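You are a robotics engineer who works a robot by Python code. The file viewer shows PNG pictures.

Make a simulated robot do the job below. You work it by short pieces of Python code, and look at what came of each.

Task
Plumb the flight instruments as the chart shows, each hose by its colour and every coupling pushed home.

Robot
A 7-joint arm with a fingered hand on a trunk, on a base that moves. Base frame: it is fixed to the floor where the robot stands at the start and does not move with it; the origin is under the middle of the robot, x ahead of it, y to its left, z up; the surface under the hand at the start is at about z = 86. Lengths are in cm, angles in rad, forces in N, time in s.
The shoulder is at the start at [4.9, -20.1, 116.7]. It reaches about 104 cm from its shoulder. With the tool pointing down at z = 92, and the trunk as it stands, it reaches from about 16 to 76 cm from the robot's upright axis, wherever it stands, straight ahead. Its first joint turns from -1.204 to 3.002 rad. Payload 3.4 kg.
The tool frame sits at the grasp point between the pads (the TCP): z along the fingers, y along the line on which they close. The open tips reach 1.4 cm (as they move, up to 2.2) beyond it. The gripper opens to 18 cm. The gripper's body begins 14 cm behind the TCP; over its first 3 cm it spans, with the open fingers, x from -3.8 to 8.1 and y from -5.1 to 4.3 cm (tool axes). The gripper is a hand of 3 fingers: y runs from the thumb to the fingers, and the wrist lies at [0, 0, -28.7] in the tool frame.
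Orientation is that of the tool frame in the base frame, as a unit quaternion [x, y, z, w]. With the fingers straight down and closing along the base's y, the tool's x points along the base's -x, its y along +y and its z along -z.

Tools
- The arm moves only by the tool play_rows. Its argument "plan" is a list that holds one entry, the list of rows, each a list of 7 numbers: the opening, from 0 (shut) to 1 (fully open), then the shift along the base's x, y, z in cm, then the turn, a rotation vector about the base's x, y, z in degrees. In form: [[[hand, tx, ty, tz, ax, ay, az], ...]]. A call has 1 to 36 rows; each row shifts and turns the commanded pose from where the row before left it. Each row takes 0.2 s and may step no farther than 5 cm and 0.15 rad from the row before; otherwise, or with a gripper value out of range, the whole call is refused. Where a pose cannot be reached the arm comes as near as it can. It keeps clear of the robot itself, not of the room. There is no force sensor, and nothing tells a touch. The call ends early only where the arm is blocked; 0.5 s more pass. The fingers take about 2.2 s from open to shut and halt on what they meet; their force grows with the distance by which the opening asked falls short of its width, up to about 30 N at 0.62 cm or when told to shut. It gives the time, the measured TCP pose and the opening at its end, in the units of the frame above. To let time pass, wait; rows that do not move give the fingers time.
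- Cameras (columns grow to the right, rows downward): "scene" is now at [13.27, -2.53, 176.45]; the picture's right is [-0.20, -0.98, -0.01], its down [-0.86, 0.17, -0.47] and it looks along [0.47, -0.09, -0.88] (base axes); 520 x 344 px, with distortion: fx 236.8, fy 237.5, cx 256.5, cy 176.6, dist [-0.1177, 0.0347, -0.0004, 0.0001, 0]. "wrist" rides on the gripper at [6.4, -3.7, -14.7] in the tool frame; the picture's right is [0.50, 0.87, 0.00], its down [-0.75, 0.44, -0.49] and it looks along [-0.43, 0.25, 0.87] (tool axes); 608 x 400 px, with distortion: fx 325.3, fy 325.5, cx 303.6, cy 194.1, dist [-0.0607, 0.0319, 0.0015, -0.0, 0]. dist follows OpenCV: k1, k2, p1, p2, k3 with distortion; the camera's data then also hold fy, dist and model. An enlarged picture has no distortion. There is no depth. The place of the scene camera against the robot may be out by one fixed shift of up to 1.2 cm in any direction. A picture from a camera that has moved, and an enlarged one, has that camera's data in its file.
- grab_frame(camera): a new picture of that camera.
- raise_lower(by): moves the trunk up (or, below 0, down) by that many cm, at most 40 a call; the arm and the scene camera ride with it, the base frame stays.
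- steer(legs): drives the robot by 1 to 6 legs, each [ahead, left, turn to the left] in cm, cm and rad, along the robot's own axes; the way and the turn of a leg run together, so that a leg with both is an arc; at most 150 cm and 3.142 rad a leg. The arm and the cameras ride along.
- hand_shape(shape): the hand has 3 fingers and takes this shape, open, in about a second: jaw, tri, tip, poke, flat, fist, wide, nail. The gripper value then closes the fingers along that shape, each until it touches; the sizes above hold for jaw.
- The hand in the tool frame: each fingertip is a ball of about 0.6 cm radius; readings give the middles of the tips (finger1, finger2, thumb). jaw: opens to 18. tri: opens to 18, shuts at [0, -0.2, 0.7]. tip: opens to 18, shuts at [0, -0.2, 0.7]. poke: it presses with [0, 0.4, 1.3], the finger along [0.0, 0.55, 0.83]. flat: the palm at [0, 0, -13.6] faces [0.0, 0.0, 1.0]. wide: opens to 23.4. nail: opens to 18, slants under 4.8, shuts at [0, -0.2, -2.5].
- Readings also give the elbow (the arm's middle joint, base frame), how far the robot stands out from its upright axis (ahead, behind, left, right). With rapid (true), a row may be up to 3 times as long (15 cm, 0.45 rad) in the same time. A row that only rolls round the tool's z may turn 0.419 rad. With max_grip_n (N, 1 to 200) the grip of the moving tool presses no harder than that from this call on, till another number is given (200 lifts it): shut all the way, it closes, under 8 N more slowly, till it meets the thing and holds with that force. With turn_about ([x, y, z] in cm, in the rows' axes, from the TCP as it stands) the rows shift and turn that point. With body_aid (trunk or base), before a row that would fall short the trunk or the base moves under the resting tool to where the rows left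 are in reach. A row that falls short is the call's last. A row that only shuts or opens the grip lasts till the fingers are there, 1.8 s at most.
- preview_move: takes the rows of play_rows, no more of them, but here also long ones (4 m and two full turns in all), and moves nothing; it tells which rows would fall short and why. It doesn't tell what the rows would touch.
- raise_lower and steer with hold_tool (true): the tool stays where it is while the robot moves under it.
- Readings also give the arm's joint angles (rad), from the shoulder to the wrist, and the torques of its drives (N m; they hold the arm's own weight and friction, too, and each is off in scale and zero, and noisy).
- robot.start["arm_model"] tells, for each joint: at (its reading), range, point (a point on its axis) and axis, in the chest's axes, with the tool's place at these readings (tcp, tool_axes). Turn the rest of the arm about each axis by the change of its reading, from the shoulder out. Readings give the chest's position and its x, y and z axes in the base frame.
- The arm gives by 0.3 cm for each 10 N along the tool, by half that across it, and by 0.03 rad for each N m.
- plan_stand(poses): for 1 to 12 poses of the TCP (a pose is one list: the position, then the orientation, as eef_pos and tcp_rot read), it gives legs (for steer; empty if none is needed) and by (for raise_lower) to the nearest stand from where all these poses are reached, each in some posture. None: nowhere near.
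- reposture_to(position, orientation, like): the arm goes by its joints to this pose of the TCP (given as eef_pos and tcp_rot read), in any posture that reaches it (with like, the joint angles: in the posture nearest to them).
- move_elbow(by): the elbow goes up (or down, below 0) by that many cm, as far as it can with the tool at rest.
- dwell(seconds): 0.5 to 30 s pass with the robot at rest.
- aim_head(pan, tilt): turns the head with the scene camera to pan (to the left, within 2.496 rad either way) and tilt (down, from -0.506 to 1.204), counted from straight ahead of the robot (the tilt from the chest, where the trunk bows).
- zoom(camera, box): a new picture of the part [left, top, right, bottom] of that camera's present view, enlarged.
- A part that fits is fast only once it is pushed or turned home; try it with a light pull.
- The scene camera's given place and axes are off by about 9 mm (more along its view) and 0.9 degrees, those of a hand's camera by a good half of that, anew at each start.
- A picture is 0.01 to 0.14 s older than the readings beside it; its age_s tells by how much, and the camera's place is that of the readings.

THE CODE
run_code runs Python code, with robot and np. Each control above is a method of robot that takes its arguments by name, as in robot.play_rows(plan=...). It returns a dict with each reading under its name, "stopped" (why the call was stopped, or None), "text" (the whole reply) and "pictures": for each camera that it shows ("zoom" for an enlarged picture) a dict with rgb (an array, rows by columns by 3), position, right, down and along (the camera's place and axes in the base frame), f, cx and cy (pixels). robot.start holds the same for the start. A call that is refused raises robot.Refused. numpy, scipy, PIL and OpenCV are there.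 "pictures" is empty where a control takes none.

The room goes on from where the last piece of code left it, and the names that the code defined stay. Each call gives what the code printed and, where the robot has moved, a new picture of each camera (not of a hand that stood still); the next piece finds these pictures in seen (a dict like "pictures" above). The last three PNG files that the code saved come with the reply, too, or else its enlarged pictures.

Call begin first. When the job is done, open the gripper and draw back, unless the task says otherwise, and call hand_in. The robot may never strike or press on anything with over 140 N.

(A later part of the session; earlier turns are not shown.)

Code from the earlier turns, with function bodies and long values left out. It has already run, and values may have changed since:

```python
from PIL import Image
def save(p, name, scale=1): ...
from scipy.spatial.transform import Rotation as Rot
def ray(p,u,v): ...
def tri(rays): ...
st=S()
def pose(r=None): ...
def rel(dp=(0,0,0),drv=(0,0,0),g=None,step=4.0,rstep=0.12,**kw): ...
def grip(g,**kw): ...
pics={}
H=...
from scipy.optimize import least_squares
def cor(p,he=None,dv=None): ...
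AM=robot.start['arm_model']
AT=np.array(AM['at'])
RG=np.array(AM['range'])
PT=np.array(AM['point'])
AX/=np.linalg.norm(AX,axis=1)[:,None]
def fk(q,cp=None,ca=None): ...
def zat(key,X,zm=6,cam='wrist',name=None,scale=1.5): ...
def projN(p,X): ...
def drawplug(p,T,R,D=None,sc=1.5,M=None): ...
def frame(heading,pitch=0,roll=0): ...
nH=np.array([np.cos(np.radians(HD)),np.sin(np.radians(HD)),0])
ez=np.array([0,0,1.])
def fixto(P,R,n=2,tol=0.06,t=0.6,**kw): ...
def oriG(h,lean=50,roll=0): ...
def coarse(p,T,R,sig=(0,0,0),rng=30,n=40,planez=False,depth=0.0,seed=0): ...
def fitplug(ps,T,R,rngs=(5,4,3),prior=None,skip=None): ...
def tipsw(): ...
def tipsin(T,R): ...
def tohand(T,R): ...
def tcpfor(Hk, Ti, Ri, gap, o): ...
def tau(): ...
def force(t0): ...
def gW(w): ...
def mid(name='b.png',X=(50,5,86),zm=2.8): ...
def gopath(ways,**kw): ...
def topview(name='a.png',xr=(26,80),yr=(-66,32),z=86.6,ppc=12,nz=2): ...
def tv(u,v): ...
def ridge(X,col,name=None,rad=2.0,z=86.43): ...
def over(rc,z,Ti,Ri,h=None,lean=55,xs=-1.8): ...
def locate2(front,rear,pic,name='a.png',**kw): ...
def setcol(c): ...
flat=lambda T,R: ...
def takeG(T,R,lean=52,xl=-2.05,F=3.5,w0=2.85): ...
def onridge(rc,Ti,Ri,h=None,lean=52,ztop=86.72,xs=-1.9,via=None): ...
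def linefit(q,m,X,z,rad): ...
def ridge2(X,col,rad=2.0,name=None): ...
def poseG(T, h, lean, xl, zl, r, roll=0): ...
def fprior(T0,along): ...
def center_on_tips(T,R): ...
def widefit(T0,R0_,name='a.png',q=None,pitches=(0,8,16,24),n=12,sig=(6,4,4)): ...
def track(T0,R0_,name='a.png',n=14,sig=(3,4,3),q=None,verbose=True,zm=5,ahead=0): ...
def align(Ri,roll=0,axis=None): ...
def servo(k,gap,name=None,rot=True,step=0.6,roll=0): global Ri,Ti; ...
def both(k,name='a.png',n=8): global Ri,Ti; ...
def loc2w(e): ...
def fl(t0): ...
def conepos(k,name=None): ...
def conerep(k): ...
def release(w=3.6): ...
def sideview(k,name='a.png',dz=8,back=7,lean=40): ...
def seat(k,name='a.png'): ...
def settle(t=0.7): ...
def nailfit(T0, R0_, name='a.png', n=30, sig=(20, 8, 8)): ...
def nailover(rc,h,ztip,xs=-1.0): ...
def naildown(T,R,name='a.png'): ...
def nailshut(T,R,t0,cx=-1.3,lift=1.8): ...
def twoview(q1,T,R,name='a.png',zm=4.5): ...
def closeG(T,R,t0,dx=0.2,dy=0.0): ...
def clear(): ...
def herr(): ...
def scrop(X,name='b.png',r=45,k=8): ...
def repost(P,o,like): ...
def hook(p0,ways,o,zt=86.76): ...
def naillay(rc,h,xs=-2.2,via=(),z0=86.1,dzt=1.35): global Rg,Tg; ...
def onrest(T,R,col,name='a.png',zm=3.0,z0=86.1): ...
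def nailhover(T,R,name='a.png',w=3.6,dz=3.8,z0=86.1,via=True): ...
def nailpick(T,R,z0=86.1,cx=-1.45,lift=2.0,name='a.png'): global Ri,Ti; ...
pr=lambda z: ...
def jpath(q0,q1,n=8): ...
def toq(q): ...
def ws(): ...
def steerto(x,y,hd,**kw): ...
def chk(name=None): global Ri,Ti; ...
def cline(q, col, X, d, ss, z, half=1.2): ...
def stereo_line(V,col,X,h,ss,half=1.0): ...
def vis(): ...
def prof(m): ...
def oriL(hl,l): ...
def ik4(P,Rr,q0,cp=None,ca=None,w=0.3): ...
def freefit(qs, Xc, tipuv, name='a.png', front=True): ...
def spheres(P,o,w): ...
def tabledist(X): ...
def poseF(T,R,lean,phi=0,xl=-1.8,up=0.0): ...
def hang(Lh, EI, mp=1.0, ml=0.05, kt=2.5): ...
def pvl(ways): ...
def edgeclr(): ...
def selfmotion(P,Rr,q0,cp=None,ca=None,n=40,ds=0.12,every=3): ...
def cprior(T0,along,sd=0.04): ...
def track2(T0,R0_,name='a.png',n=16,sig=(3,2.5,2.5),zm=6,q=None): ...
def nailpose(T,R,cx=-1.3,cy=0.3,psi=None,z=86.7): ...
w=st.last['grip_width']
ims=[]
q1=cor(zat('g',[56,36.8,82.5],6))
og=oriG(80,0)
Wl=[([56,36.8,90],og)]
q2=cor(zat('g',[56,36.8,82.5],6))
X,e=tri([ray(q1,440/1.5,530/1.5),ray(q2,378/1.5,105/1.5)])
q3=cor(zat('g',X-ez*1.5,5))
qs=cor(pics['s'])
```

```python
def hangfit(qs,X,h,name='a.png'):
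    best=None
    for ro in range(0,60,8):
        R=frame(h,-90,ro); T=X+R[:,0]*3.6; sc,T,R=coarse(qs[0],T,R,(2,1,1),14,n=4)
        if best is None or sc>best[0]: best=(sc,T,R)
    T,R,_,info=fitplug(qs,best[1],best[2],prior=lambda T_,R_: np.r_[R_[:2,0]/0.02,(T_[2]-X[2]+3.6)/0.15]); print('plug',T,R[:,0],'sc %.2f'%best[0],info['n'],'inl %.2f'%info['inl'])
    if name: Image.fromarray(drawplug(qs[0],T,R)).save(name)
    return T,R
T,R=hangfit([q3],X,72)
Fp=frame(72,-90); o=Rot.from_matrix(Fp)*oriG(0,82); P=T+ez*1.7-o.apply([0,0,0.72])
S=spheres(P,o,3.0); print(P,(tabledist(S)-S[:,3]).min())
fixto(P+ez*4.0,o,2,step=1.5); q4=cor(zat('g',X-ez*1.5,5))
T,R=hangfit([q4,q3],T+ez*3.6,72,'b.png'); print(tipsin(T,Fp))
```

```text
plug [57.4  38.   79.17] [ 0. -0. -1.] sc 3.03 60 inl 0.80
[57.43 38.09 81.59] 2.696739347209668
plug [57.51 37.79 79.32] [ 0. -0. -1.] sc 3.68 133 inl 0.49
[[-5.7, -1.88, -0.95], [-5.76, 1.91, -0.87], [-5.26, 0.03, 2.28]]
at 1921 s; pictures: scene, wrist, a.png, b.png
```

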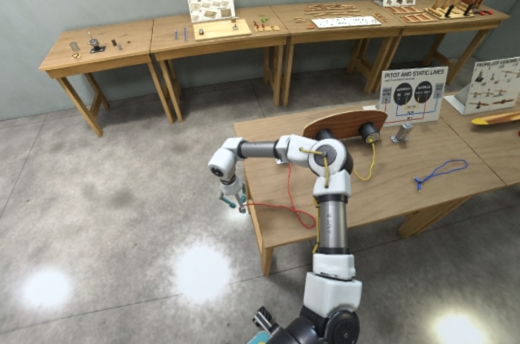

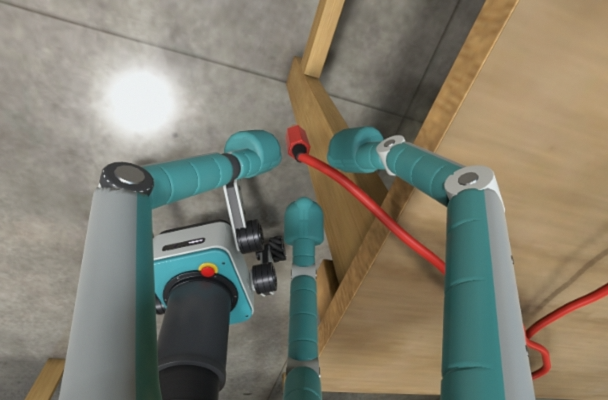

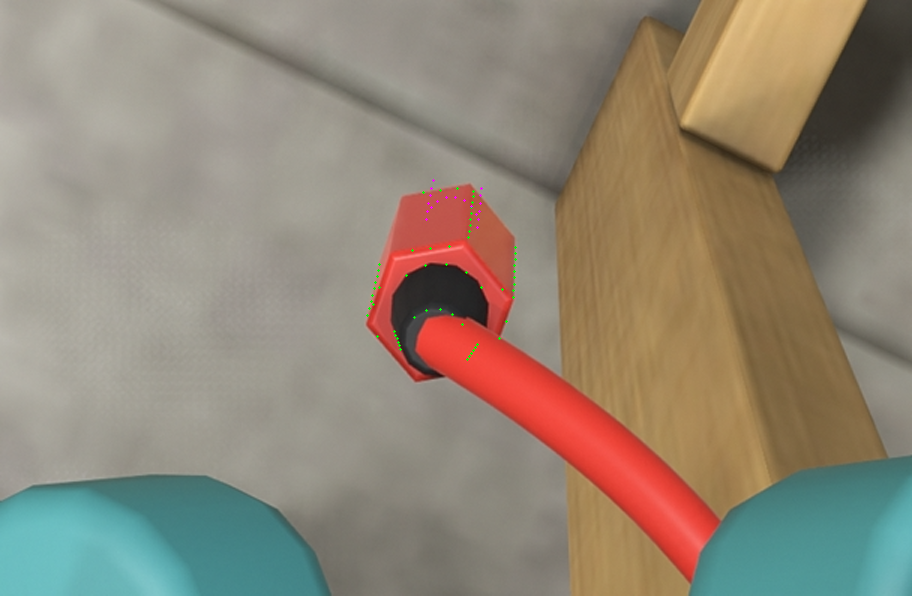

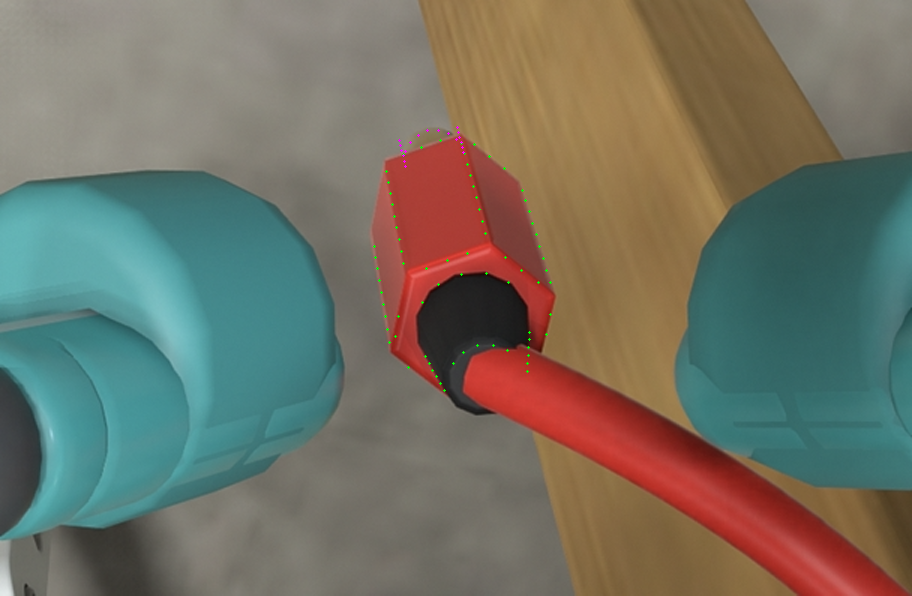

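```python
Fp=frame(85,-90); o=Rot.from_matrix(Fp)*oriG(0,83); P=T+ez*1.7-o.apply([0,0,0.72])
fixto(P+ez*2.5,o,1,step=0.8); fixto(P,o,2,step=0.6); t0=tau()
q5=cor(zat('g',T+ez*1.5,5)); T,R=hangfit([q5],T+ez*3.6,85,'b.png'); print(tipsin(T,Fp),edgeclr())
c=Fp.T@(tipsw().mean(0)-T); print(c)
rel(Fp@np.array([np.clip(-1.7-c[0],-.3,.3),-c[1],-c[2]]),step=0.2); settle(0.5)
rel(g=gW(2.0),max_grip_n=5); rel(); settle(0.5); grip(0.0); settle(0.8); print(st.last['grip_width'],tipsin(T,Fp),force(t0))
Ti,Ri=tohand(T,R); Ti,Ri=track2(Ti,Ri,'a.png',sig=(8,3,3),n=24)
```

```text
plug [57.48 37.86 79.21] [-0. -0. -1.] sc 3.59 90 inl 0.62
[[-2.0, -2.04, -1.2], [-2.07, 1.75, -1.12], [-1.63, -0.14, 2.04]] 3.34
[-1.9  -0.14 -0.1 ]
1.05 [[-1.71, -0.8, -0.49], [-1.79, 1.11, -0.35], [-1.6, 0.16, 1.3]] [ 0.04 -0.02  0.37]
  sc 3.01 T [ 0.05 -0.1   2.3 ] tip [ 0.01 -0.29  3.69] [82.1  1.7] hpr [136.3 -88.  109.8] 49 0.67 c [-1.61  0.17 -0.03]
  sc 2.72 T [ 0.12 -0.09  2.26] tip [ 0.1  -0.27  3.65] [82.5  0.9] hpr [127.7 -88.8  89.6] 55 0.62 c [-1.57  0.2  -0.03]
  sc 2.70 T [ 0.04 -0.15  2.32] tip [-0.01 -0.37  3.7 ] [81.1  1.9] hpr [123.1 -87.1 105.3] 50 0.56 c [-1.63  0.14 -0.05]
at 1934 s; pictures: scene, wrist, b.png, a.png
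```

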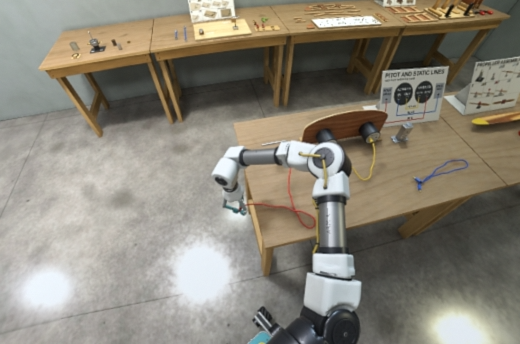

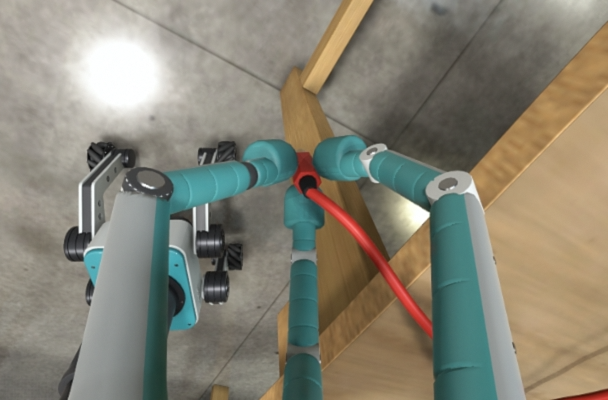

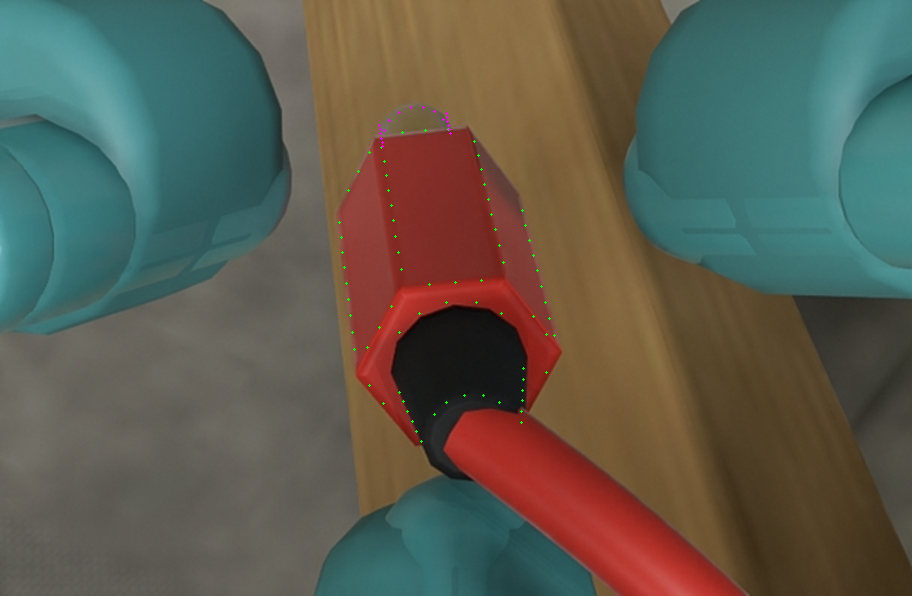

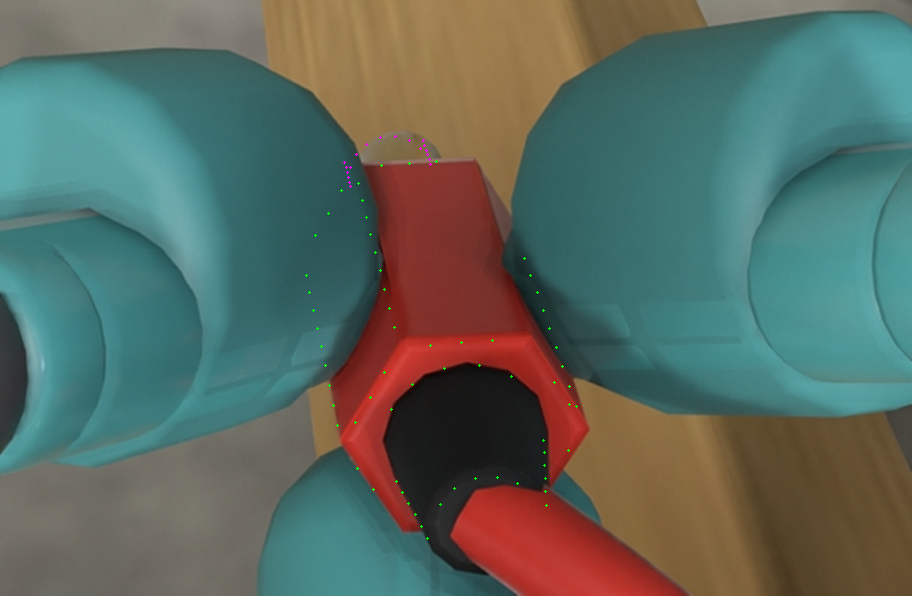

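```python
rel([0,0,3],step=0.8); grip(0.0,max_grip_n=8); settle(0.5)
Wl=[([57,37,92],oriG(85,5)),([58,28,97],oriG(62,35)),([60,12,102],oriG(30,62)),([59,-6,100],oriG(10,74))]
print(pvl(Wl))
if gopath(Wl[:2],step=1.7,rstep=0.07) and gopath(Wl[2:],step=1.7,rstep=0.07):
    settle(0.8); ws(); clear()
    Ti,Ri=widefit(Ti,Ri,'a.png',pitches=(-4,0,4)); mid('b.png',(52,0,86),2.6)
```

```text
every row is in reach
w 1.03 [[0.91, 0.51, 0.62], [-0.77, 0.47, 0.68], [0.0, -1.14, 0.68]] [ 59.11  -6.21 100.04] [-0.422, 0.674, 1.253, 1.682, -1.585, 0.934, -0.705] [2.39, 0.94, 91.12]
   forearm axis to table 19.3 elbow [ 2.  1. 91.] wrist [ 32. -10. 108.] q [-0.422, 0.674, 1.253, 1.682, -1.585, 0.934, -0.705]
t 1946.1 w 1.03 T [ 0.1  -0.12  2.03] lean/side [85.5  0.5] world hpr [ 10.2 -11.3  61. ] sc 3.03 n 58 inl 0.76 tips [[-1.46, -0.84, 0.44], [-1.39, 0.01, -1.0], [-1.27, 1.03, 0.46]]
at 1946 s; pictures: scene, wrist, a.png, b.png
```

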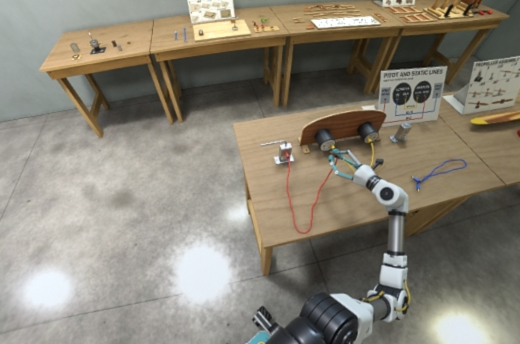

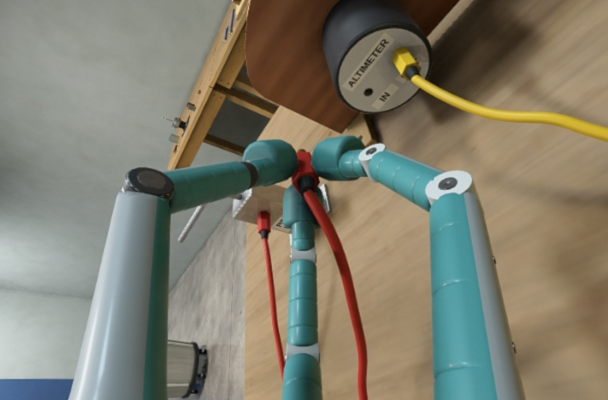

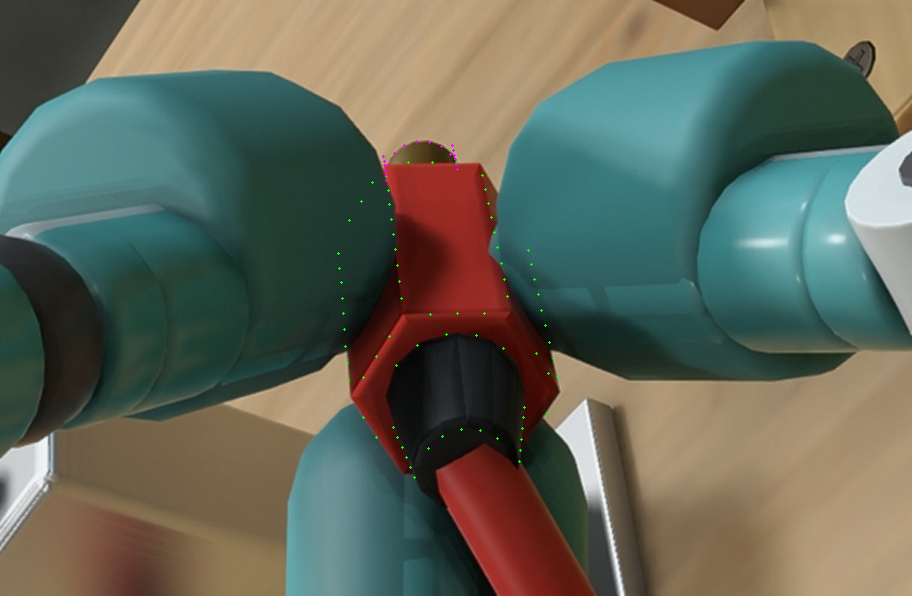

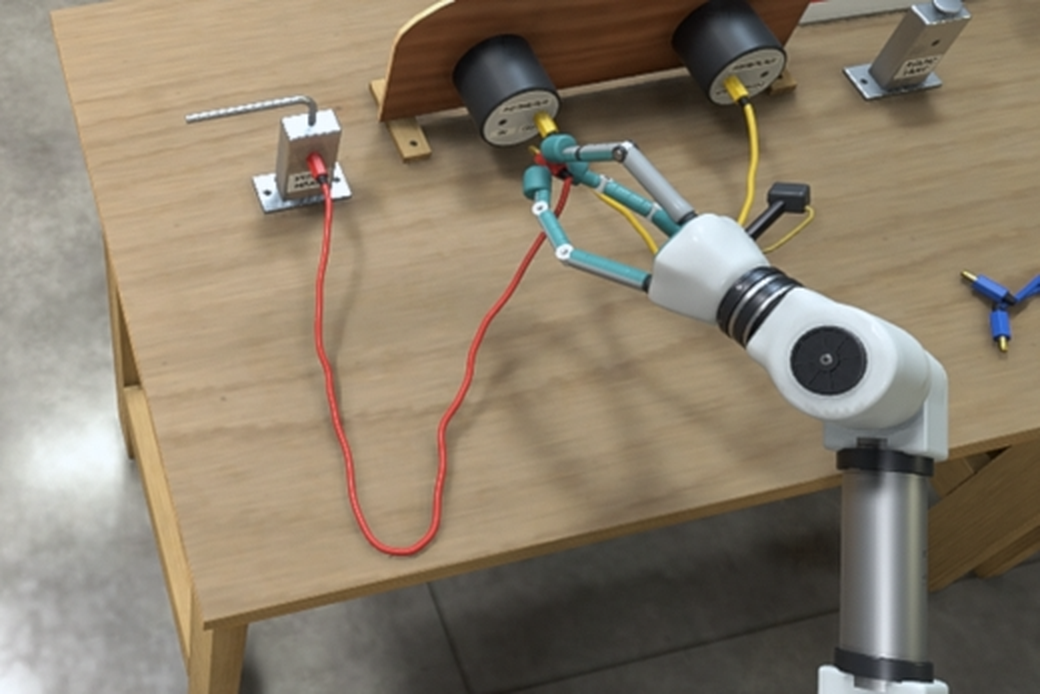

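```python
rel([-1,0,2],step=1.5)
bx,by,bh=st.last['robot x, y, heading']; d=Rot.from_euler('z',-bh).apply([-8.5-bx,20-by,0])
r=robot.steer(legs=[[float(d[0]),float(d[1]),0.0]]); st.last=r; settle(2.0); print(r['stopped'],st.last['robot x, y, heading']); ws(); clear()
st.last=robot.aim_head(pan=-0.8,tilt=0.92); settle(0.5)
k='sP'; o=align(Ri); Pp=tcpfor(H[k],Ti,Ri,3,o); print(Pp,pvl([(Pp,o),(Pp+nH*4.5,o)]))
selfmotion(Pp+nH*3,o,np.array(st.last['joint angles']),n=20,ds=0.2)
mid('b.png',(55,-15,86),2.6)
```

```text
None [-9.17, 20.05, 0.385]
w 1.03 [[0.91, 0.51, 0.62], [-0.77, 0.47, 0.68], [0.0, -1.14, 0.68]] [ 56.54 -32.62 102.36] [-0.456, 0.688, 1.306, 1.719, -1.578, 0.967, -0.66] [0.56, -26.58, 91.65]
   forearm axis to table 21.1 elbow [  0. -27.  92.] wrist [ 29. -37. 111.] q [-0.456, 0.688, 1.306, 1.719, -1.578, 0.967, -0.66]
[ 61.81 -35.69  93.19] every row is in reach
[ 1.36  0.34  2.11  1.68 -2.89  1.65 -1.96] m -0.03 elbow [ 40.   2. 103.] clr 9.4
[ 1.05  0.25  1.89  1.63 -2.6   1.52 -1.65] m 0.26 elbow [35.  3. 94.] clr 7.4
[ 0.72  0.24  1.64  1.59 -2.34  1.31 -1.38] m 0.53 elbow [27.  0. 86.] clr 2.9
[ 0.38  0.29  1.39  1.56 -2.09  1.04 -1.15] m 0.69 elbow [18. -6. 81.] clr 3.8
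[ 0.05  0.41  1.15  1.54 -1.87  0.73 -0.97] m 0.81 elbow [ 10. -13.  82.] clr 5.5
[-0.26  0.59  0.95  1.53 -1.61  0.4  -0.87] m 0.89 elbow [  4. -22.  87.] clr 7.4
[-0.49  0.73  0.81  1.54 -1.24  0.13 -1.  ] m 0.66 elbow [  1. -27.  92.] clr 8.7
[-0.55  0.76  0.74  1.59 -0.81  0.01 -1.37] m 0.60 elbow [  1. -28.  94.] clr 9.0
[-0.55  0.76  0.7   1.65 -0.4  -0.06 -1.79] m 0.60 elbow [  1. -28.  93.] clr 8.9
[-0.52  0.73  0.7   1.73 -0.   -0.13 -2.23] m 0.64 elbow [  1. -27.  92.] clr 8.7
[-0.44  0.67  0.74  1.8   0.37 -0.23 -2.67] m 0.33 elbow [  1. -25.  90.] clr 8.2
[-0.3   0.58  0.81  1.86  0.69 -0.39 -3.11] m -0.10 elbow [  3. -22.  86.] clr 7.5
at 1953 s; pictures: scene, wrist, b.png
```

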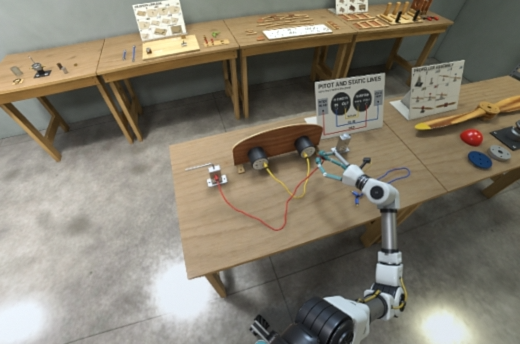

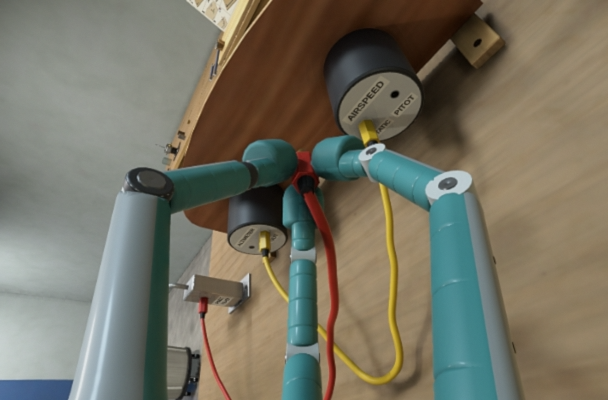

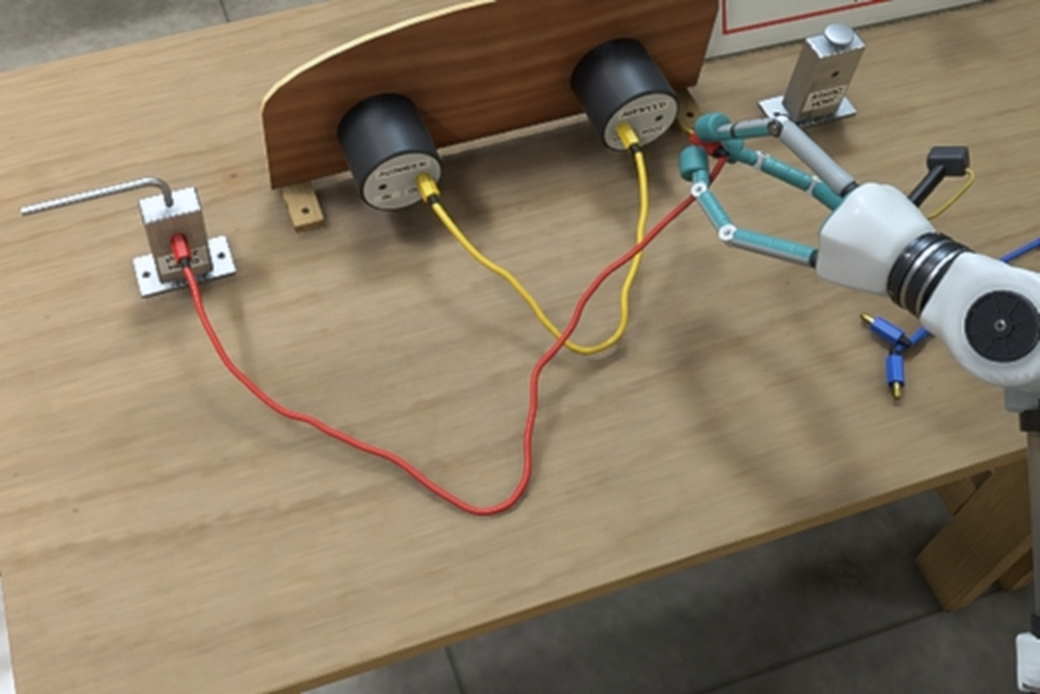

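```python
RO=-25
Ti,Ri=track(Ti,Ri,None); o=align(Ri,RO); Pp=tcpfor(H[k],Ti,Ri,3,o); P0,o0=pose()
om=Rot.from_rotvec((o*o0.inv()).as_rotvec()*0.6)*o0
print(pvl([(Pp+[-2,-1,4],om),(Pp,o),(Pp+nH*4.5,o)]))
gopath([(Pp+[-2,-1,4],om)],step=1.3,rstep=0.07); settle(0.6); c=clear()
if c>10:
    gopath([(Pp+[0,0,1.5],o)],step=1.0,rstep=0.06); settle(0.8); c=clear()
    selfmotion(*pose(),np.array(st.last['joint angles']),n=14,ds=0.2)
```

```text
t 1953.0 w 1.03 T [ 0.03 -0.21  2.24] lean/side [86.  0.] world hpr [ 10.2 -11.9  60.4] sc 3.21 n 59 inl 0.69 tips [[-1.66, -0.97, 0.46], [-1.6, -0.09, -0.98], [-1.49, 0.77, 0.36]]
every row is in reach
   forearm axis to table 14.1 elbow [  1. -23.  88.] wrist [ 31. -36. 102.] q [-0.342, 0.578, 1.178, 1.667, -1.698, 0.71, -0.991]
   forearm axis to table 8.8 elbow [  2. -19.  84.] wrist [ 33. -32.  97.] q [-0.241, 0.473, 1.07, 1.665, -1.744, 0.51, -1.237]
[ 1.34  0.32  2.09  1.78 -2.84  1.72 -2.33] m 0.02 elbow [ 40.   3. 103.] clr 10.4
[ 1.02  0.23  1.89  1.73 -2.55  1.57 -2.02] m 0.31 elbow [34.  3. 93.] clr 6.4
[ 0.68  0.21  1.65  1.69 -2.3   1.34 -1.76] m 0.57 elbow [26.  1. 85.] clr 4.0
[ 0.34  0.26  1.41  1.66 -2.07  1.06 -1.53] m 0.66 elbow [16. -5. 81.] clr 5.7
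[-0.01  0.38  1.19  1.64 -1.87  0.74 -1.35] m 0.78 elbow [  7. -13.  81.] clr 7.4
[-0.34  0.54  1.01  1.64 -1.65  0.39 -1.22] m 0.81 elbow [  1. -22.  87.] clr 9.0
[-0.6   0.69  0.88  1.64 -1.32  0.1  -1.32] m 0.55 elbow [ -2. -27.  93.] clr 10.0
[-0.65  0.72  0.81  1.68 -0.9  -0.01 -1.7 ] m 0.50 elbow [ -2. -28.  94.] clr 10.2
[-0.63  0.7   0.77  1.74 -0.49 -0.07 -2.13] m 0.52 elbow [ -2. -28.  94.] clr 10.1
[-0.59  0.67  0.76  1.82 -0.09 -0.14 -2.57] m 0.43 elbow [ -2. -27.  92.] clr 9.9
at 1957 s; pictures: scene, wrist, 2662_zoom.png
```

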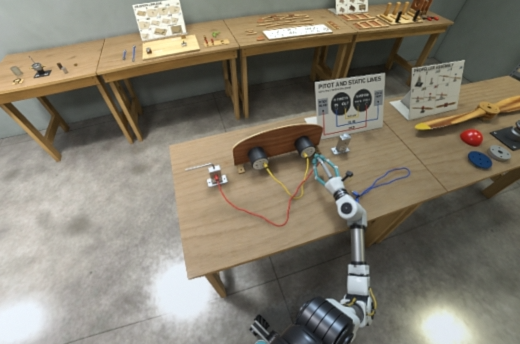

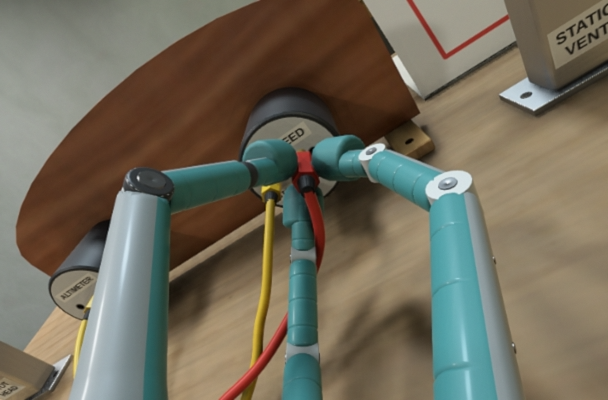

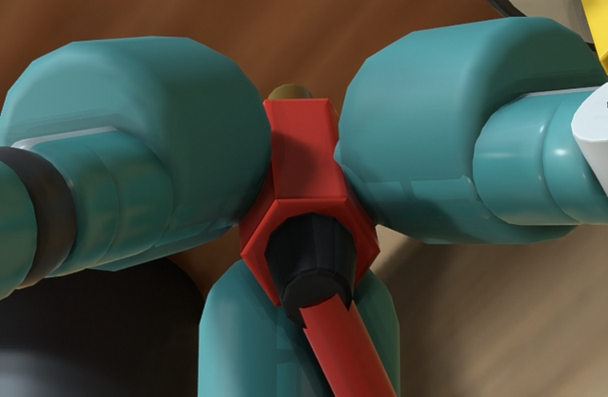

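```python
r=robot.raise_lower(by=11,hold_tool=True); st.last=r; print(r['stopped']); settle(0.8); clear(); print(pose()[0],st.last['grip_width'])
selfmotion(Pp+nH*4.5,o,np.array(st.last['joint angles']),n=14,ds=0.2)
print(pvl([(Pp,o),(Pp+nH*4.5,o)]))
```

```text
None
   forearm axis to table 10.1 elbow [  4. -12.  91.] wrist [ 33. -32.  97.] q [-0.117, 0.318, 1.016, 1.44, -1.511, 0.515, -1.78]
[ 61.42 -35.73  94.92] 1.03
[-0.29  0.59  0.54  1.48  0.11  0.   -3.03] m -0.03 elbow [  3. -21.  96.] clr 8.8
[-0.27  0.58  0.56  1.39 -0.32  0.08 -2.63] m 0.38 elbow [  4. -21.  96.] clr 8.8
[-0.22  0.54  0.64  1.31 -0.76  0.18 -2.26] m 0.74 elbow [  4. -19.  95.] clr 8.8
[-0.11  0.45  0.81  1.26 -1.21  0.35 -1.99] m 0.85 elbow [  6. -16.  93.] clr 8.4
[ 0.09  0.33  1.08  1.25 -1.6   0.6  -1.91] m 0.73 elbow [ 10. -10.  91.] clr 7.8
[ 0.35  0.23  1.39  1.26 -1.92  0.88 -1.98] m 0.63 elbow [17. -4. 92.] clr 7.8
[ 0.63  0.2   1.71  1.29 -2.21  1.13 -2.14] m 0.60 elbow [24.  0. 96.] clr 8.8
[ 0.91  0.24  2.03  1.33 -2.51  1.33 -2.35] m 0.36 elbow [ 31.   2. 103.] clr 8.8
[ 1.18  0.36  2.31  1.39 -2.82  1.48 -2.62] m 0.05 elbow [ 36.  -0. 111.] clr 8.8
every row is in reach
at 1960 s; pictures: scene, wrist
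```

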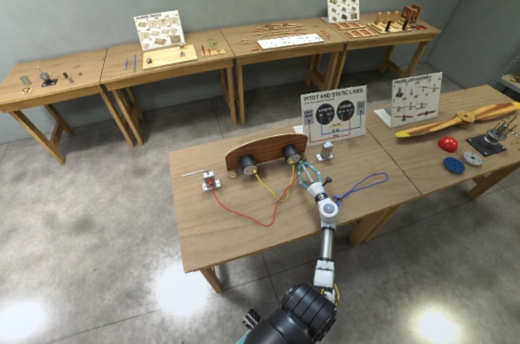

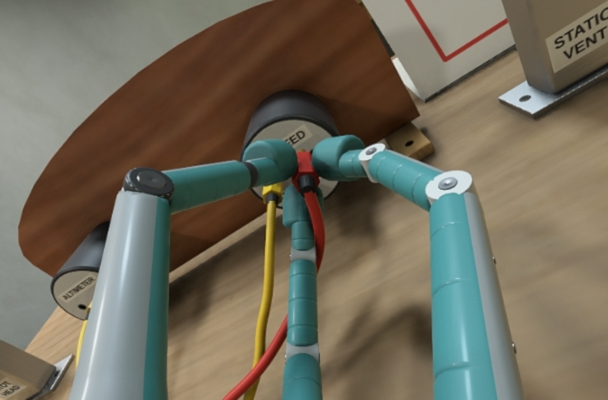

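```python
print(PT.round(1)); print(AX.round(2)); print(AM['tcp'])
p_,R_,pts=fk(np.array(st.last['joint angles'])); print(np.round(pts,1))
zat('s',[30,-30,92],4,'scene','a.png',1.8)
```

```text
[[  1.8 -11.9   0.1]
 [  1.8 -19.4   0.2]
 [ -0.8 -29.9   4.3]
 [ -4.3 -54.2  15.7]
 [  5.5 -53.9  22.3]
 [ 24.2 -41.   32.8]
 [ 24.8 -41.   27.3]]
[[-0.   -1.    0.01]
 [-0.84 -0.   -0.54]
 [-0.23 -0.91  0.36]
 [-0.52  0.42  0.74]
 [ 0.85  0.27  0.44]
 [-0.29  0.96 -0.04]
 [ 0.1  -0.01 -1.  ]]
[27.02, -41.3, 4.22]
[[ -1.8   9.4 126.7]
 [  1.1   2.5 126.7]
 [  1.   -1.4 115.9]
 [  3.5 -12.3  91.2]
 [ 12.5 -19.7  88.9]
 [ 32.6 -32.2  96.9]
 [ 38.1 -32.8  96.6]]
at 1960 s; pictures: a.png
```

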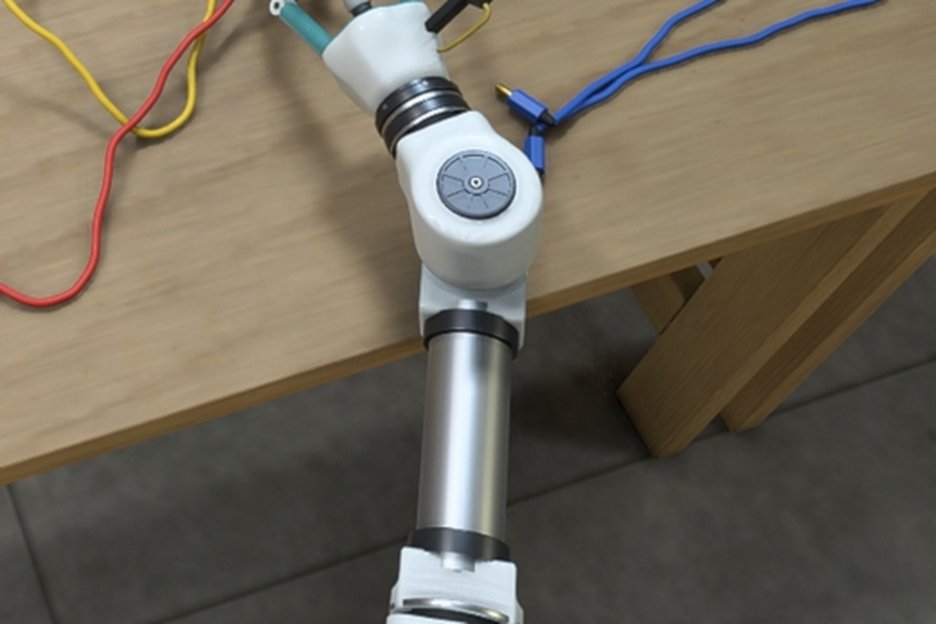

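```python
def axes(q,cp=None,ca=None):
    cp=np.array(st.last['chest position']) if cp is None else cp; ca=np.array(st.last['chest axes']).T if ca is None else ca
    R=np.eye(3); t=np.zeros(3); pts=[]; ax=[]
    for i in range(7):
        pts.append(cp+ca@(R@PT[i]+t)); ax.append(ca@R@AX[i])
        Ri_=Rot.from_rotvec(AX[i]*(q[i]-AT[i])).as_matrix(); t=R@(PT[i]-Ri_@PT[i])+t; R=R@Ri_
    return np.array(pts),np.array(ax)
def fore(q,cp=None,ca=None):
    pts,ax=axes(q,cp,ca); s=(pts[5]-pts[4])@ax[4]; B=pts[4]+ax[4]*s
    L=pts[4]+ax[4]*np.linspace(-10,s,15)[:,None]
    return tabledist(L).min(),B,pts[5],ax[5]
print(fore(np.array(st.last['joint angles'])))
print('ph',fore(np.array([1.306,1.756,-1.902,1.972,-0.695,-0.824,-0.805]),np.array([-4.24,47.5,116.23])))
for q in ([-0.29,0.59,0.54,1.48,0.11,0.,-3.03],[-0.27,0.58,0.56,1.39,-0.32,0.08,-2.63],[-0.22,0.54,0.64,1.31,-0.76,0.18,-2.26],[-0.11,0.45,0.81,1.26,-1.21,0.35,-1.99],[0.35,0.23,1.39,1.26,-1.92,0.88,-1.98],[0.91,0.24,2.03,1.33,-2.51,1.33,-2.35]):
    print(q,fore(np.array(q)))
```

```text
(np.float64(4.196109183917599), array([ 32.12, -33.65,  90.46]), array([ 32.63, -32.18,  96.91]), array([0.08, 0.22, 0.97]))
ph (np.float64(10.244042133907726), array([40.44,  8.48, 96.34]), array([ 41.12,  12.89, 101.25]), array([0.1 , 0.67, 0.74]))
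[-0.29, 0.59, 0.54, 1.48, 0.11, 0.0, -3.03] (np.float64(5.506579084976096), array([ 38.12, -27.07,  91.61]), array([ 37.71, -32.71,  95.07]), array([-0.06, -0.85,  0.52]))
[-0.27, 0.58, 0.56, 1.39, -0.32, 0.08, -2.63] (np.float64(3.5119630878751025), array([ 37.73, -29.04,  89.61]), array([ 37.64, -32.85,  95.03]), array([-0.01, -0.58,  0.82]))
[-0.22, 0.54, 0.64, 1.31, -0.76, 0.18, -2.26] (np.float64(2.3076225958348147), array([ 37.31, -31.23,  88.41]), array([ 37.56, -32.9 ,  94.82]), array([ 0.04, -0.25,  0.97]))
[-0.11, 0.45, 0.81, 1.26, -1.21, 0.35, -1.99] (np.float64(1.8906325743592447), array([ 36.98, -32.89,  87.99]), array([ 37.48, -32.82,  94.6 ]), array([0.07, 0.01, 1.  ]))
[0.35, 0.23, 1.39, 1.26, -1.92, 0.88, -1.98] (np.float64(2.1189327276770342), array([ 37.09, -33.04,  88.22]), array([ 37.55, -32.93,  94.83]), array([0.07, 0.02, 1.  ]))
[0.91, 0.24, 2.03, 1.33, -2.51, 1.33, -2.35] (np.float64(2.2495828212957605), array([ 37.41, -30.31,  88.35]), array([ 37.6 , -32.62,  94.57]), array([ 0.03, -0.35,  0.94]))
at 1960 s; pictures: none, as the robot has not moved
```

```python
print(tau()); rel([-1,0,6],step=1.0); settle(0.6); print(tau())
def clear():
    c,B,W_,a6=fore(np.array(st.last['joint angles'])); print('   forearm axis to table %.1f'%c,'elbow',st.last['elbow'],'fore end',B.round(0),'q',st.last['joint angles']); return c
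clear()
def selfm(P,Rr,q0,cp=None,ca=None,n=40,ds=0.2,every=3,mm=0.0):
    cp=np.array(st.last['chest position']) if cp is None else cp; ca=np.array(st.last['chest axes']).T if ca is None else ca
    def err(q):
        p,R_,_=fk(q,cp,ca); return np.r_[(p-P)/30,(R_*Rr.inv()).as_rotvec()]
    def J(q): return np.array([(err(q+np.eye(7)[i]*1e-4)-err(q))/1e-4 for i in range(7)]).T
    def proj_(q):
        for _ in range(40):
            e=err(q)
            if np.linalg.norm(e)<1e-4: break
            d=np.linalg.pinv(J(q))@e; q=q-d*min(1,0.3/np.linalg.norm(d))
        return q
    q0=proj_(np.array(q0,float)); out=[]
    for sg in (-1,1):
        q=q0.copy(); v0=np.linalg.svd(J(q))[2][-1]*sg; L=[]
        for i in range(n):
            v=np.linalg.svd(J(q))[2][-1]; v*=np.sign(v@v0); v0=v; q=proj_(q+v*ds); L.append(q)
        out+=L[::-1]+[q0] if sg<0 else L
    for q in out[::every]:
        m=np.min(np.minimum(q-RG[:,0],RG[:,1]-q))
        if m>mm: print(q.round(2),'m %.2f'%m,'elbow',fk(q,cp,ca)[2][3].round(0),'clr %.1f'%fore(q,cp,ca)[0])
qph=[1.306,1.756,-1.902,1.972,-0.695,-0.824,-0.805]; cp0=np.array(st.last['chest position']); Pf=Pp+nH*4.5
for dy,dz in ((0,0),(0,-11),(-10,-11),(-20,-11),(-20,0)):
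    print('dy',dy,'dz',dz); selfm(Pf,o,qph,cp0+[0,dy,dz],n=22,every=4)
```

```text
[ 2.51  7.41  0.27  6.01  0.69 -0.09  0.18]
[ 1.24 14.3   5.82  8.21  0.64 -0.44  0.11]
   forearm axis to table 10.5 elbow [1.36, -16.58, 93.28] fore end [ 31. -36.  97.] q [-0.236, 0.4, 1.018, 1.581, -1.656, 0.485, -1.456]
dy 0 dz 0
[ 2.61  2.27 -2.52  1.36 -2.66 -0.12  0.08] m 0.05 elbow [  3. -30. 106.] clr 12.1
[ 1.44  1.58 -2.47  1.27 -1.17 -0.92 -0.39] m 0.09 elbow [ 17. -33. 124.] clr 9.1
[ 0.87  1.57 -1.91  1.27 -1.17 -0.93 -0.38] m 0.66 elbow [ 17. -33. 124.] clr 9.1
[ 0.3   1.57 -1.35  1.27 -1.16 -0.93 -0.38] m 0.99 elbow [ 17. -33. 124.] clr 9.2
[-0.27  1.58 -0.78  1.27 -1.16 -0.93 -0.38] m 0.88 elbow [ 17. -33. 124.] clr 9.2
[-0.85  1.6  -0.24  1.27 -1.14 -0.95 -0.37] m 0.31 elbow [ 18. -32. 125.] clr 9.2
[-1.15  1.88 -0.33  1.3  -0.84 -1.2  -0.19] m 0.00 elbow [ 25. -28. 128.] clr 10.4
dy 0 dz -11
[ 2.39  2.18 -2.27  1.57 -2.62  0.08  0.19] m 0.24 elbow [  2. -33. 100.] clr 12.7
[ 2.42  2.19 -2.34  1.49 -2.08 -0.01 -0.37] m 0.23 elbow [  2. -32.  99.] clr 9.2
[ 2.21  2.06 -2.41  1.47 -1.55 -0.25 -0.7 ] m 0.16 elbow [  3. -34. 104.] clr 7.1
[ 1.61  1.86 -2.19  1.47 -1.32 -0.55 -0.59] m 0.38 elbow [  7. -36. 114.] clr 7.8
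[ 0.97  1.8  -1.76  1.48 -1.21 -0.71 -0.5 ] m 0.77 elbow [ 11. -35. 119.] clr 8.4
[ 0.34  1.82 -1.31  1.49 -1.11 -0.84 -0.41] m 0.75 elbow [ 14. -33. 122.] clr 9.0
[-0.29  1.93 -0.94  1.5  -0.96 -1.03 -0.27] m 0.63 elbow [ 20. -30. 126.] clr 9.9
[-0.84  2.21 -0.86  1.54 -0.68 -1.3   0.02] m 0.31 elbow [ 29. -21. 128.] clr 11.7
dy -10 dz -11
[ 1.54  1.79 -2.21  1.72 -0.95 -0.76 -0.98] m 0.36 elbow [ 10. -45. 114.] clr 5.4
[ 0.93  1.75 -1.71  1.73 -0.92 -0.85 -0.87] m 0.79 elbow [ 13. -44. 118.] clr 6.0
[ 0.32  1.78 -1.22  1.73 -0.89 -0.94 -0.77] m 0.78 elbow [ 15. -43. 121.] clr 6.6
[-0.29  1.92 -0.81  1.74 -0.8  -1.09 -0.59] m 0.65 elbow [ 20. -40. 125.] clr 7.8
[-0.78  2.26 -0.73  1.78 -0.59 -1.35 -0.23] m 0.31 elbow [ 30. -29. 130.] clr 10.2
dy -20 dz -11
[ 1.5   1.65 -2.23  1.91 -0.74 -1.01 -1.2 ] m 0.34 elbow [ 15. -53. 114.] clr 4.2
[ 0.92  1.64 -1.68  1.91 -0.73 -1.03 -1.16] m 0.61 elbow [ 16. -53. 115.] clr 4.4
[ 0.34  1.65 -1.13  1.91 -0.72 -1.06 -1.12] m 0.61 elbow [ 17. -53. 116.] clr 4.6
[-0.25  1.73 -0.62  1.91 -0.69 -1.12 -1.02] m 0.60 elbow [ 19. -52. 119.] clr 5.1
[-0.7   2.1  -0.48  1.93 -0.56 -1.32 -0.65] m 0.46 elbow [ 27. -44. 127.] clr 7.4
[-0.96  2.55 -0.64  1.98 -0.31 -1.51 -0.17] m 0.01 elbow [ 35. -29. 131.] clr 10.6
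dy -20 dz 0
[ 1.39  1.41 -2.41  1.68 -0.79 -1.2  -0.9 ] m 0.15 elbow [ 22. -49. 123.] clr 5.8
[ 0.86  1.44 -1.82  1.68 -0.83 -1.14 -0.97] m 0.75 elbow [ 20. -50. 121.] clr 5.5
[ 0.33  1.43 -1.23  1.67 -0.87 -1.09 -1.02] m 0.84 elbow [ 19. -51. 119.] clr 5.1
[-0.16  1.35 -0.63  1.66 -0.93 -1.   -1.12] m 0.85 elbow [ 16. -52. 116.] clr 4.6
[-0.39  1.03 -0.1   1.65 -1.07 -0.73 -1.37] m 0.76 elbow [  9. -50. 107.] clr 3.5
[-0.3   0.59  0.23  1.64 -1.12 -0.36 -1.79] m 0.85 elbow [  3. -41.  96.] clr 2.3
[-0.19  0.34  0.36  1.68 -0.79 -0.22 -2.39] m 0.61 elbow [  2. -32.  91.] clr 2.5
at 1963 s; pictures: scene, wrist
```

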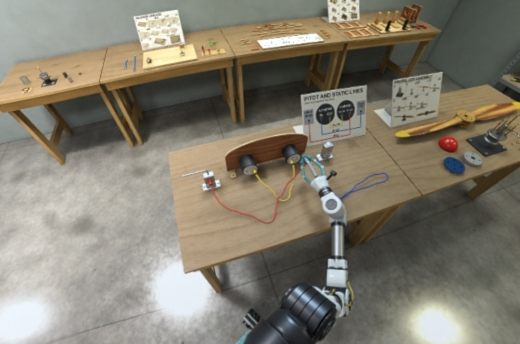

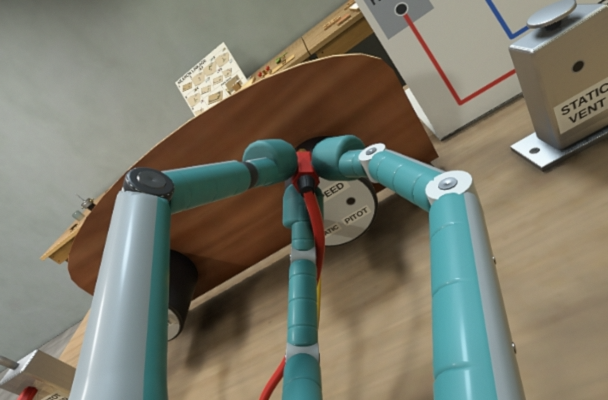

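```python
gopath([([57,-33,104],oriG(12,52,-10))],step=1.3,rstep=0.07); settle(0.6); clear()
selfm(*pose(),np.array(st.last['joint angles']),n=20,every=3)
```

```text
forearm axis to table 28.2 elbow [2.64, -29.58, 105.45] fore end [ 33. -41. 120.] q [-0.503, 0.822, 1.183, 1.698, -1.936, 1.18, -0.539]
[ 0.48  0.47  1.39  1.77 -2.67  1.85 -1.15] m 0.16 elbow [ 23. -11.  97.] clr 11.9
[ 0.14  0.59  1.27  1.72 -2.36  1.64 -0.87] m 0.36 elbow [ 14. -18.  97.] clr 17.0
[-0.23  0.73  1.18  1.68 -2.09  1.37 -0.66] m 0.63 elbow [  7. -26. 101.] clr 23.7
[-0.64  0.88  1.18  1.66 -1.86  1.07 -0.51] m 0.52 elbow [  1. -32. 108.] clr 29.7
[-1.08  0.99  1.26  1.66 -1.63  0.77 -0.45] m 0.07 elbow [ -1. -35. 117.] clr 33.5
at 1966 s; pictures: scene, wrist
```

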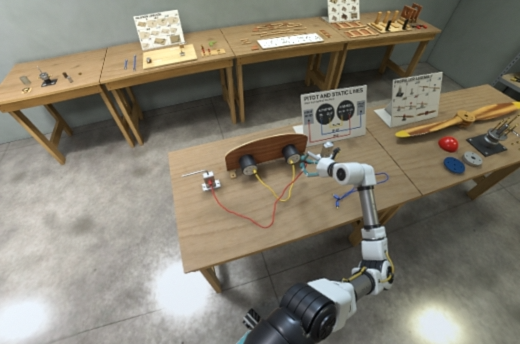

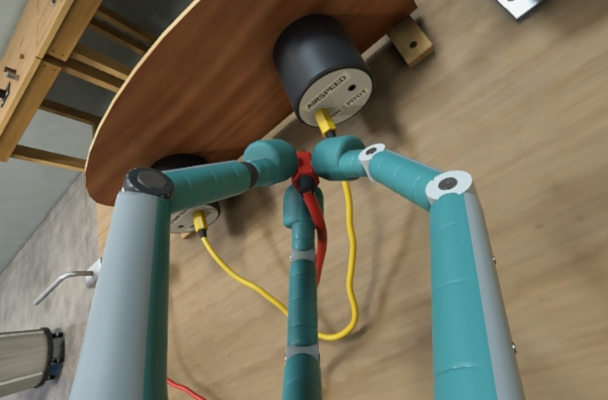

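```python
def holdpath(q0,q1,n=8,P0=None,P1=None):
    P0=fk(q0)[0] if P0 is None else P0; P1=fk(q1)[0] if P1 is None else P1; out=[]
    for s in np.linspace(0,1,n+1)[1:]:
        qi=q0+(q1-q0)*s; Pi_=P0+(P1-P0)*s
        r=least_squares(lambda q:np.r_[(fk(q)[0]-Pi_)*2,(q-qi)*3],np.clip(qi,RG[:,0]+0.11,RG[:,1]-0.11),bounds=(RG[:,0]+0.1,RG[:,1]-0.1)); q=r.x; p,R_,pts=fk(q); out.append(q)
        M=R_.as_matrix(); print(q.round(2),p.round(1),'z',M[:,2].round(2),'thumb',-M[:,1].round(2),'elbow',pts[3].round(0),'clr %.1f'%fore(q)[0])
    return out
q0=np.array(st.last['joint angles'])
ot=oriG(0,74,-15); Pt=np.array([58,-34,103.]); 
qt=least_squares(lambda q:np.r_[(fk(q)[0]-Pt)*3,(fk(q)[1]*ot.inv()).as_rotvec()*100,(q-np.array([-0.5,1.75,-0.5,1.4,-1.1,-0.8,-0.3]))*1.0],np.array([-0.5,1.75,-0.5,1.4,-1.1,-0.8,-0.3])).x
print(qt.round(2),fk(qt)[0]); QP=holdpath(q0,qt,8)
```

```text
[-0.27  2.16 -1.16  1.76 -1.01 -1.04  0.02] [ 58. -34. 103.]
[-0.6   0.78  1.17  1.69 -1.81  0.97 -0.47] [ 56.7 -32.7 104.3] z [ 0.85  0.08 -0.51] thumb [0.5  0.11 0.86] elbow [ -0. -30. 106.] clr 27.6
[-0.69  0.71  1.09  1.7  -1.65  0.64 -0.4 ] [ 56.9 -32.9 104.1] z [ 0.94  0.07 -0.34] thumb [ 0.35 -0.12  0.93] elbow [ -4. -29. 105.] clr 23.9
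[-0.75  0.65  0.91  1.74 -1.52  0.16 -0.33] [ 57.1 -33.1 103.9] z [ 0.99 -0.06 -0.12] thumb [ 0.09 -0.34  0.94] elbow [ -7. -28. 105.] clr 17.1
[-0.14  2.28 -0.59  1.65 -1.54  0.64 -0.26] [ 57.3 -33.3 103.7] z [ 0.4  -0.43 -0.81] thumb [ 0.67  0.74 -0.07] elbow [ 19. -23. 150.] clr 44.6
[-0.13  2.38 -0.87  1.72 -1.42  0.09 -0.19] [ 57.5 -33.5 103.5] z [ 0.61 -0.26 -0.75] thumb [0.62 0.75 0.24] elbow [ 17. -22. 152.] clr 42.7
[-0.17  2.35 -1.07  1.75 -1.28 -0.44 -0.12] [ 57.7 -33.6 103.3] z [ 0.79 -0.1  -0.6 ] thumb [0.52 0.63 0.57] elbow [ 18. -23. 151.] clr 37.7
[-0.23  2.25 -1.16  1.76 -1.13 -0.83 -0.05] [ 57.8 -33.8 103.2] z [ 0.91 -0.05 -0.41] thumb [0.39 0.43 0.81] elbow [ 19. -25. 148.] clr 31.3
[-0.27  2.16 -1.16  1.76 -1.01 -1.04  0.02] [ 58. -34. 103.] z [ 0.96 -0.07 -0.27] thumb [0.28 0.25 0.93] elbow [ 20. -26. 144.] clr 26.4
at 1966 s; pictures: none, as the robot has not moved
```

```python
gopath([([60,-33,102],oriG(10,8,0))],step=1.3,rstep=0.08); settle(0.6); clear()
selfm(*pose(),np.array(st.last['joint angles']),n=16,every=3)
r=robot.move_elbow(by=30); st.last=r; settle(0.8); clear(); print(st.last['grip_width'])
```

```text
forearm axis to table 43.2 elbow [19.94, -31.09, 128.73] fore end [ 55. -40. 131.] q [-0.578, 1.632, 0.634, 1.007, -1.506, 1.48, -0.321]
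[-1.13  1.63  1.22  0.97 -1.54  1.5  -0.34] m 0.02 elbow [ 21. -31. 128.] clr 42.1
[-0.74  1.64  0.77  0.97 -1.49  1.47 -0.34] m 0.42 elbow [ 20. -31. 129.] clr 43.0
[-0.39  1.69  0.31  0.98 -1.37  1.4  -0.35] m 0.61 elbow [ 20. -31. 131.] clr 43.9
[-0.26  1.84 -0.12  1.   -1.07  1.24 -0.4 ] m 0.72 elbow [ 21. -30. 135.] clr 43.9
[-0.33  2.03 -0.42  1.05 -0.66  1.07 -0.53] m 0.53 elbow [ 22. -27. 141.] clr 43.8
[-0.45  2.21 -0.66  1.13 -0.22  0.94 -0.74] m 0.35 elbow [ 25. -23. 145.] clr 43.6
[-0.6   2.38 -0.85  1.22  0.22  0.89 -0.99] m 0.19 elbow [ 28. -18. 147.] clr 43.4
   forearm axis to table 44.2 elbow [27.04, -17.22, 147.9] fore end [ 51. -38. 130.] q [-0.567, 2.389, -0.852, 1.255, 0.201, 0.873, -0.983]
1.02
at 1973 s; pictures: scene, wrist
```

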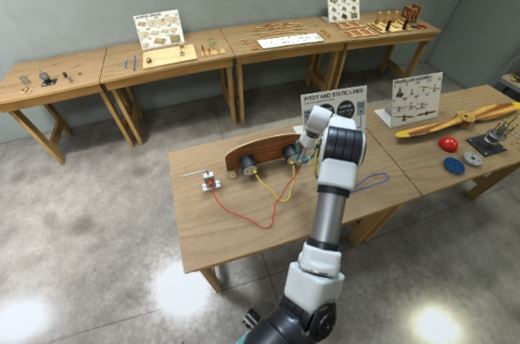

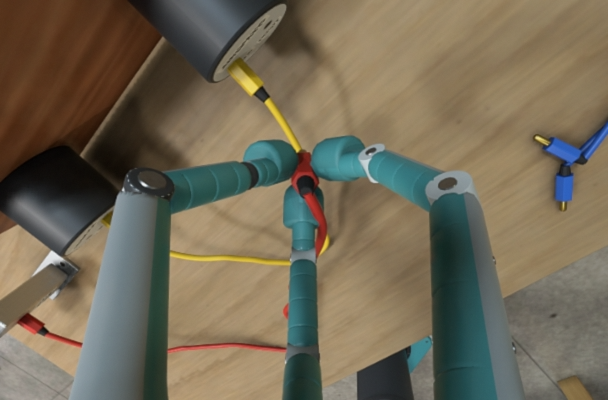

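```python
o=align(Ri,RO); Pp=tcpfor(H[k],Ti,Ri,3,o)
Wl=[([59,-34,102],oriG(5,40,-8)),([59,-35,100],oriG(0,65,-18)),(Pp+[-1.5,0,4],o)]
print(pvl(Wl+[(Pp,o),(Pp+nH*4.5,o)]))
for w_ in Wl:
    if not gopath([w_],step=1.3,rstep=0.08): break
    settle(0.5)
    if clear()<9: break
```

```text
every row is in reach
   forearm axis to table 34.6 elbow [10.71, -29.7, 146.25] fore end [ 35. -35. 121.] q [0.262, 2.171, -1.159, 1.796, 0.035, 0.026, -1.22]
   forearm axis to table 21.3 elbow [1.25, -36.13, 128.64] fore end [ 30. -35. 107.] q [1.408, 2.033, -2.033, 1.801, -0.679, -0.344, -1.162]
   forearm axis to table 12.0 elbow [1.31, -34.97, 118.1] fore end [ 30. -38.  98.] q [1.993, 2.065, -2.506, 1.531, -1.527, -0.524, -0.639]
at 1981 s; pictures: scene, wrist
```

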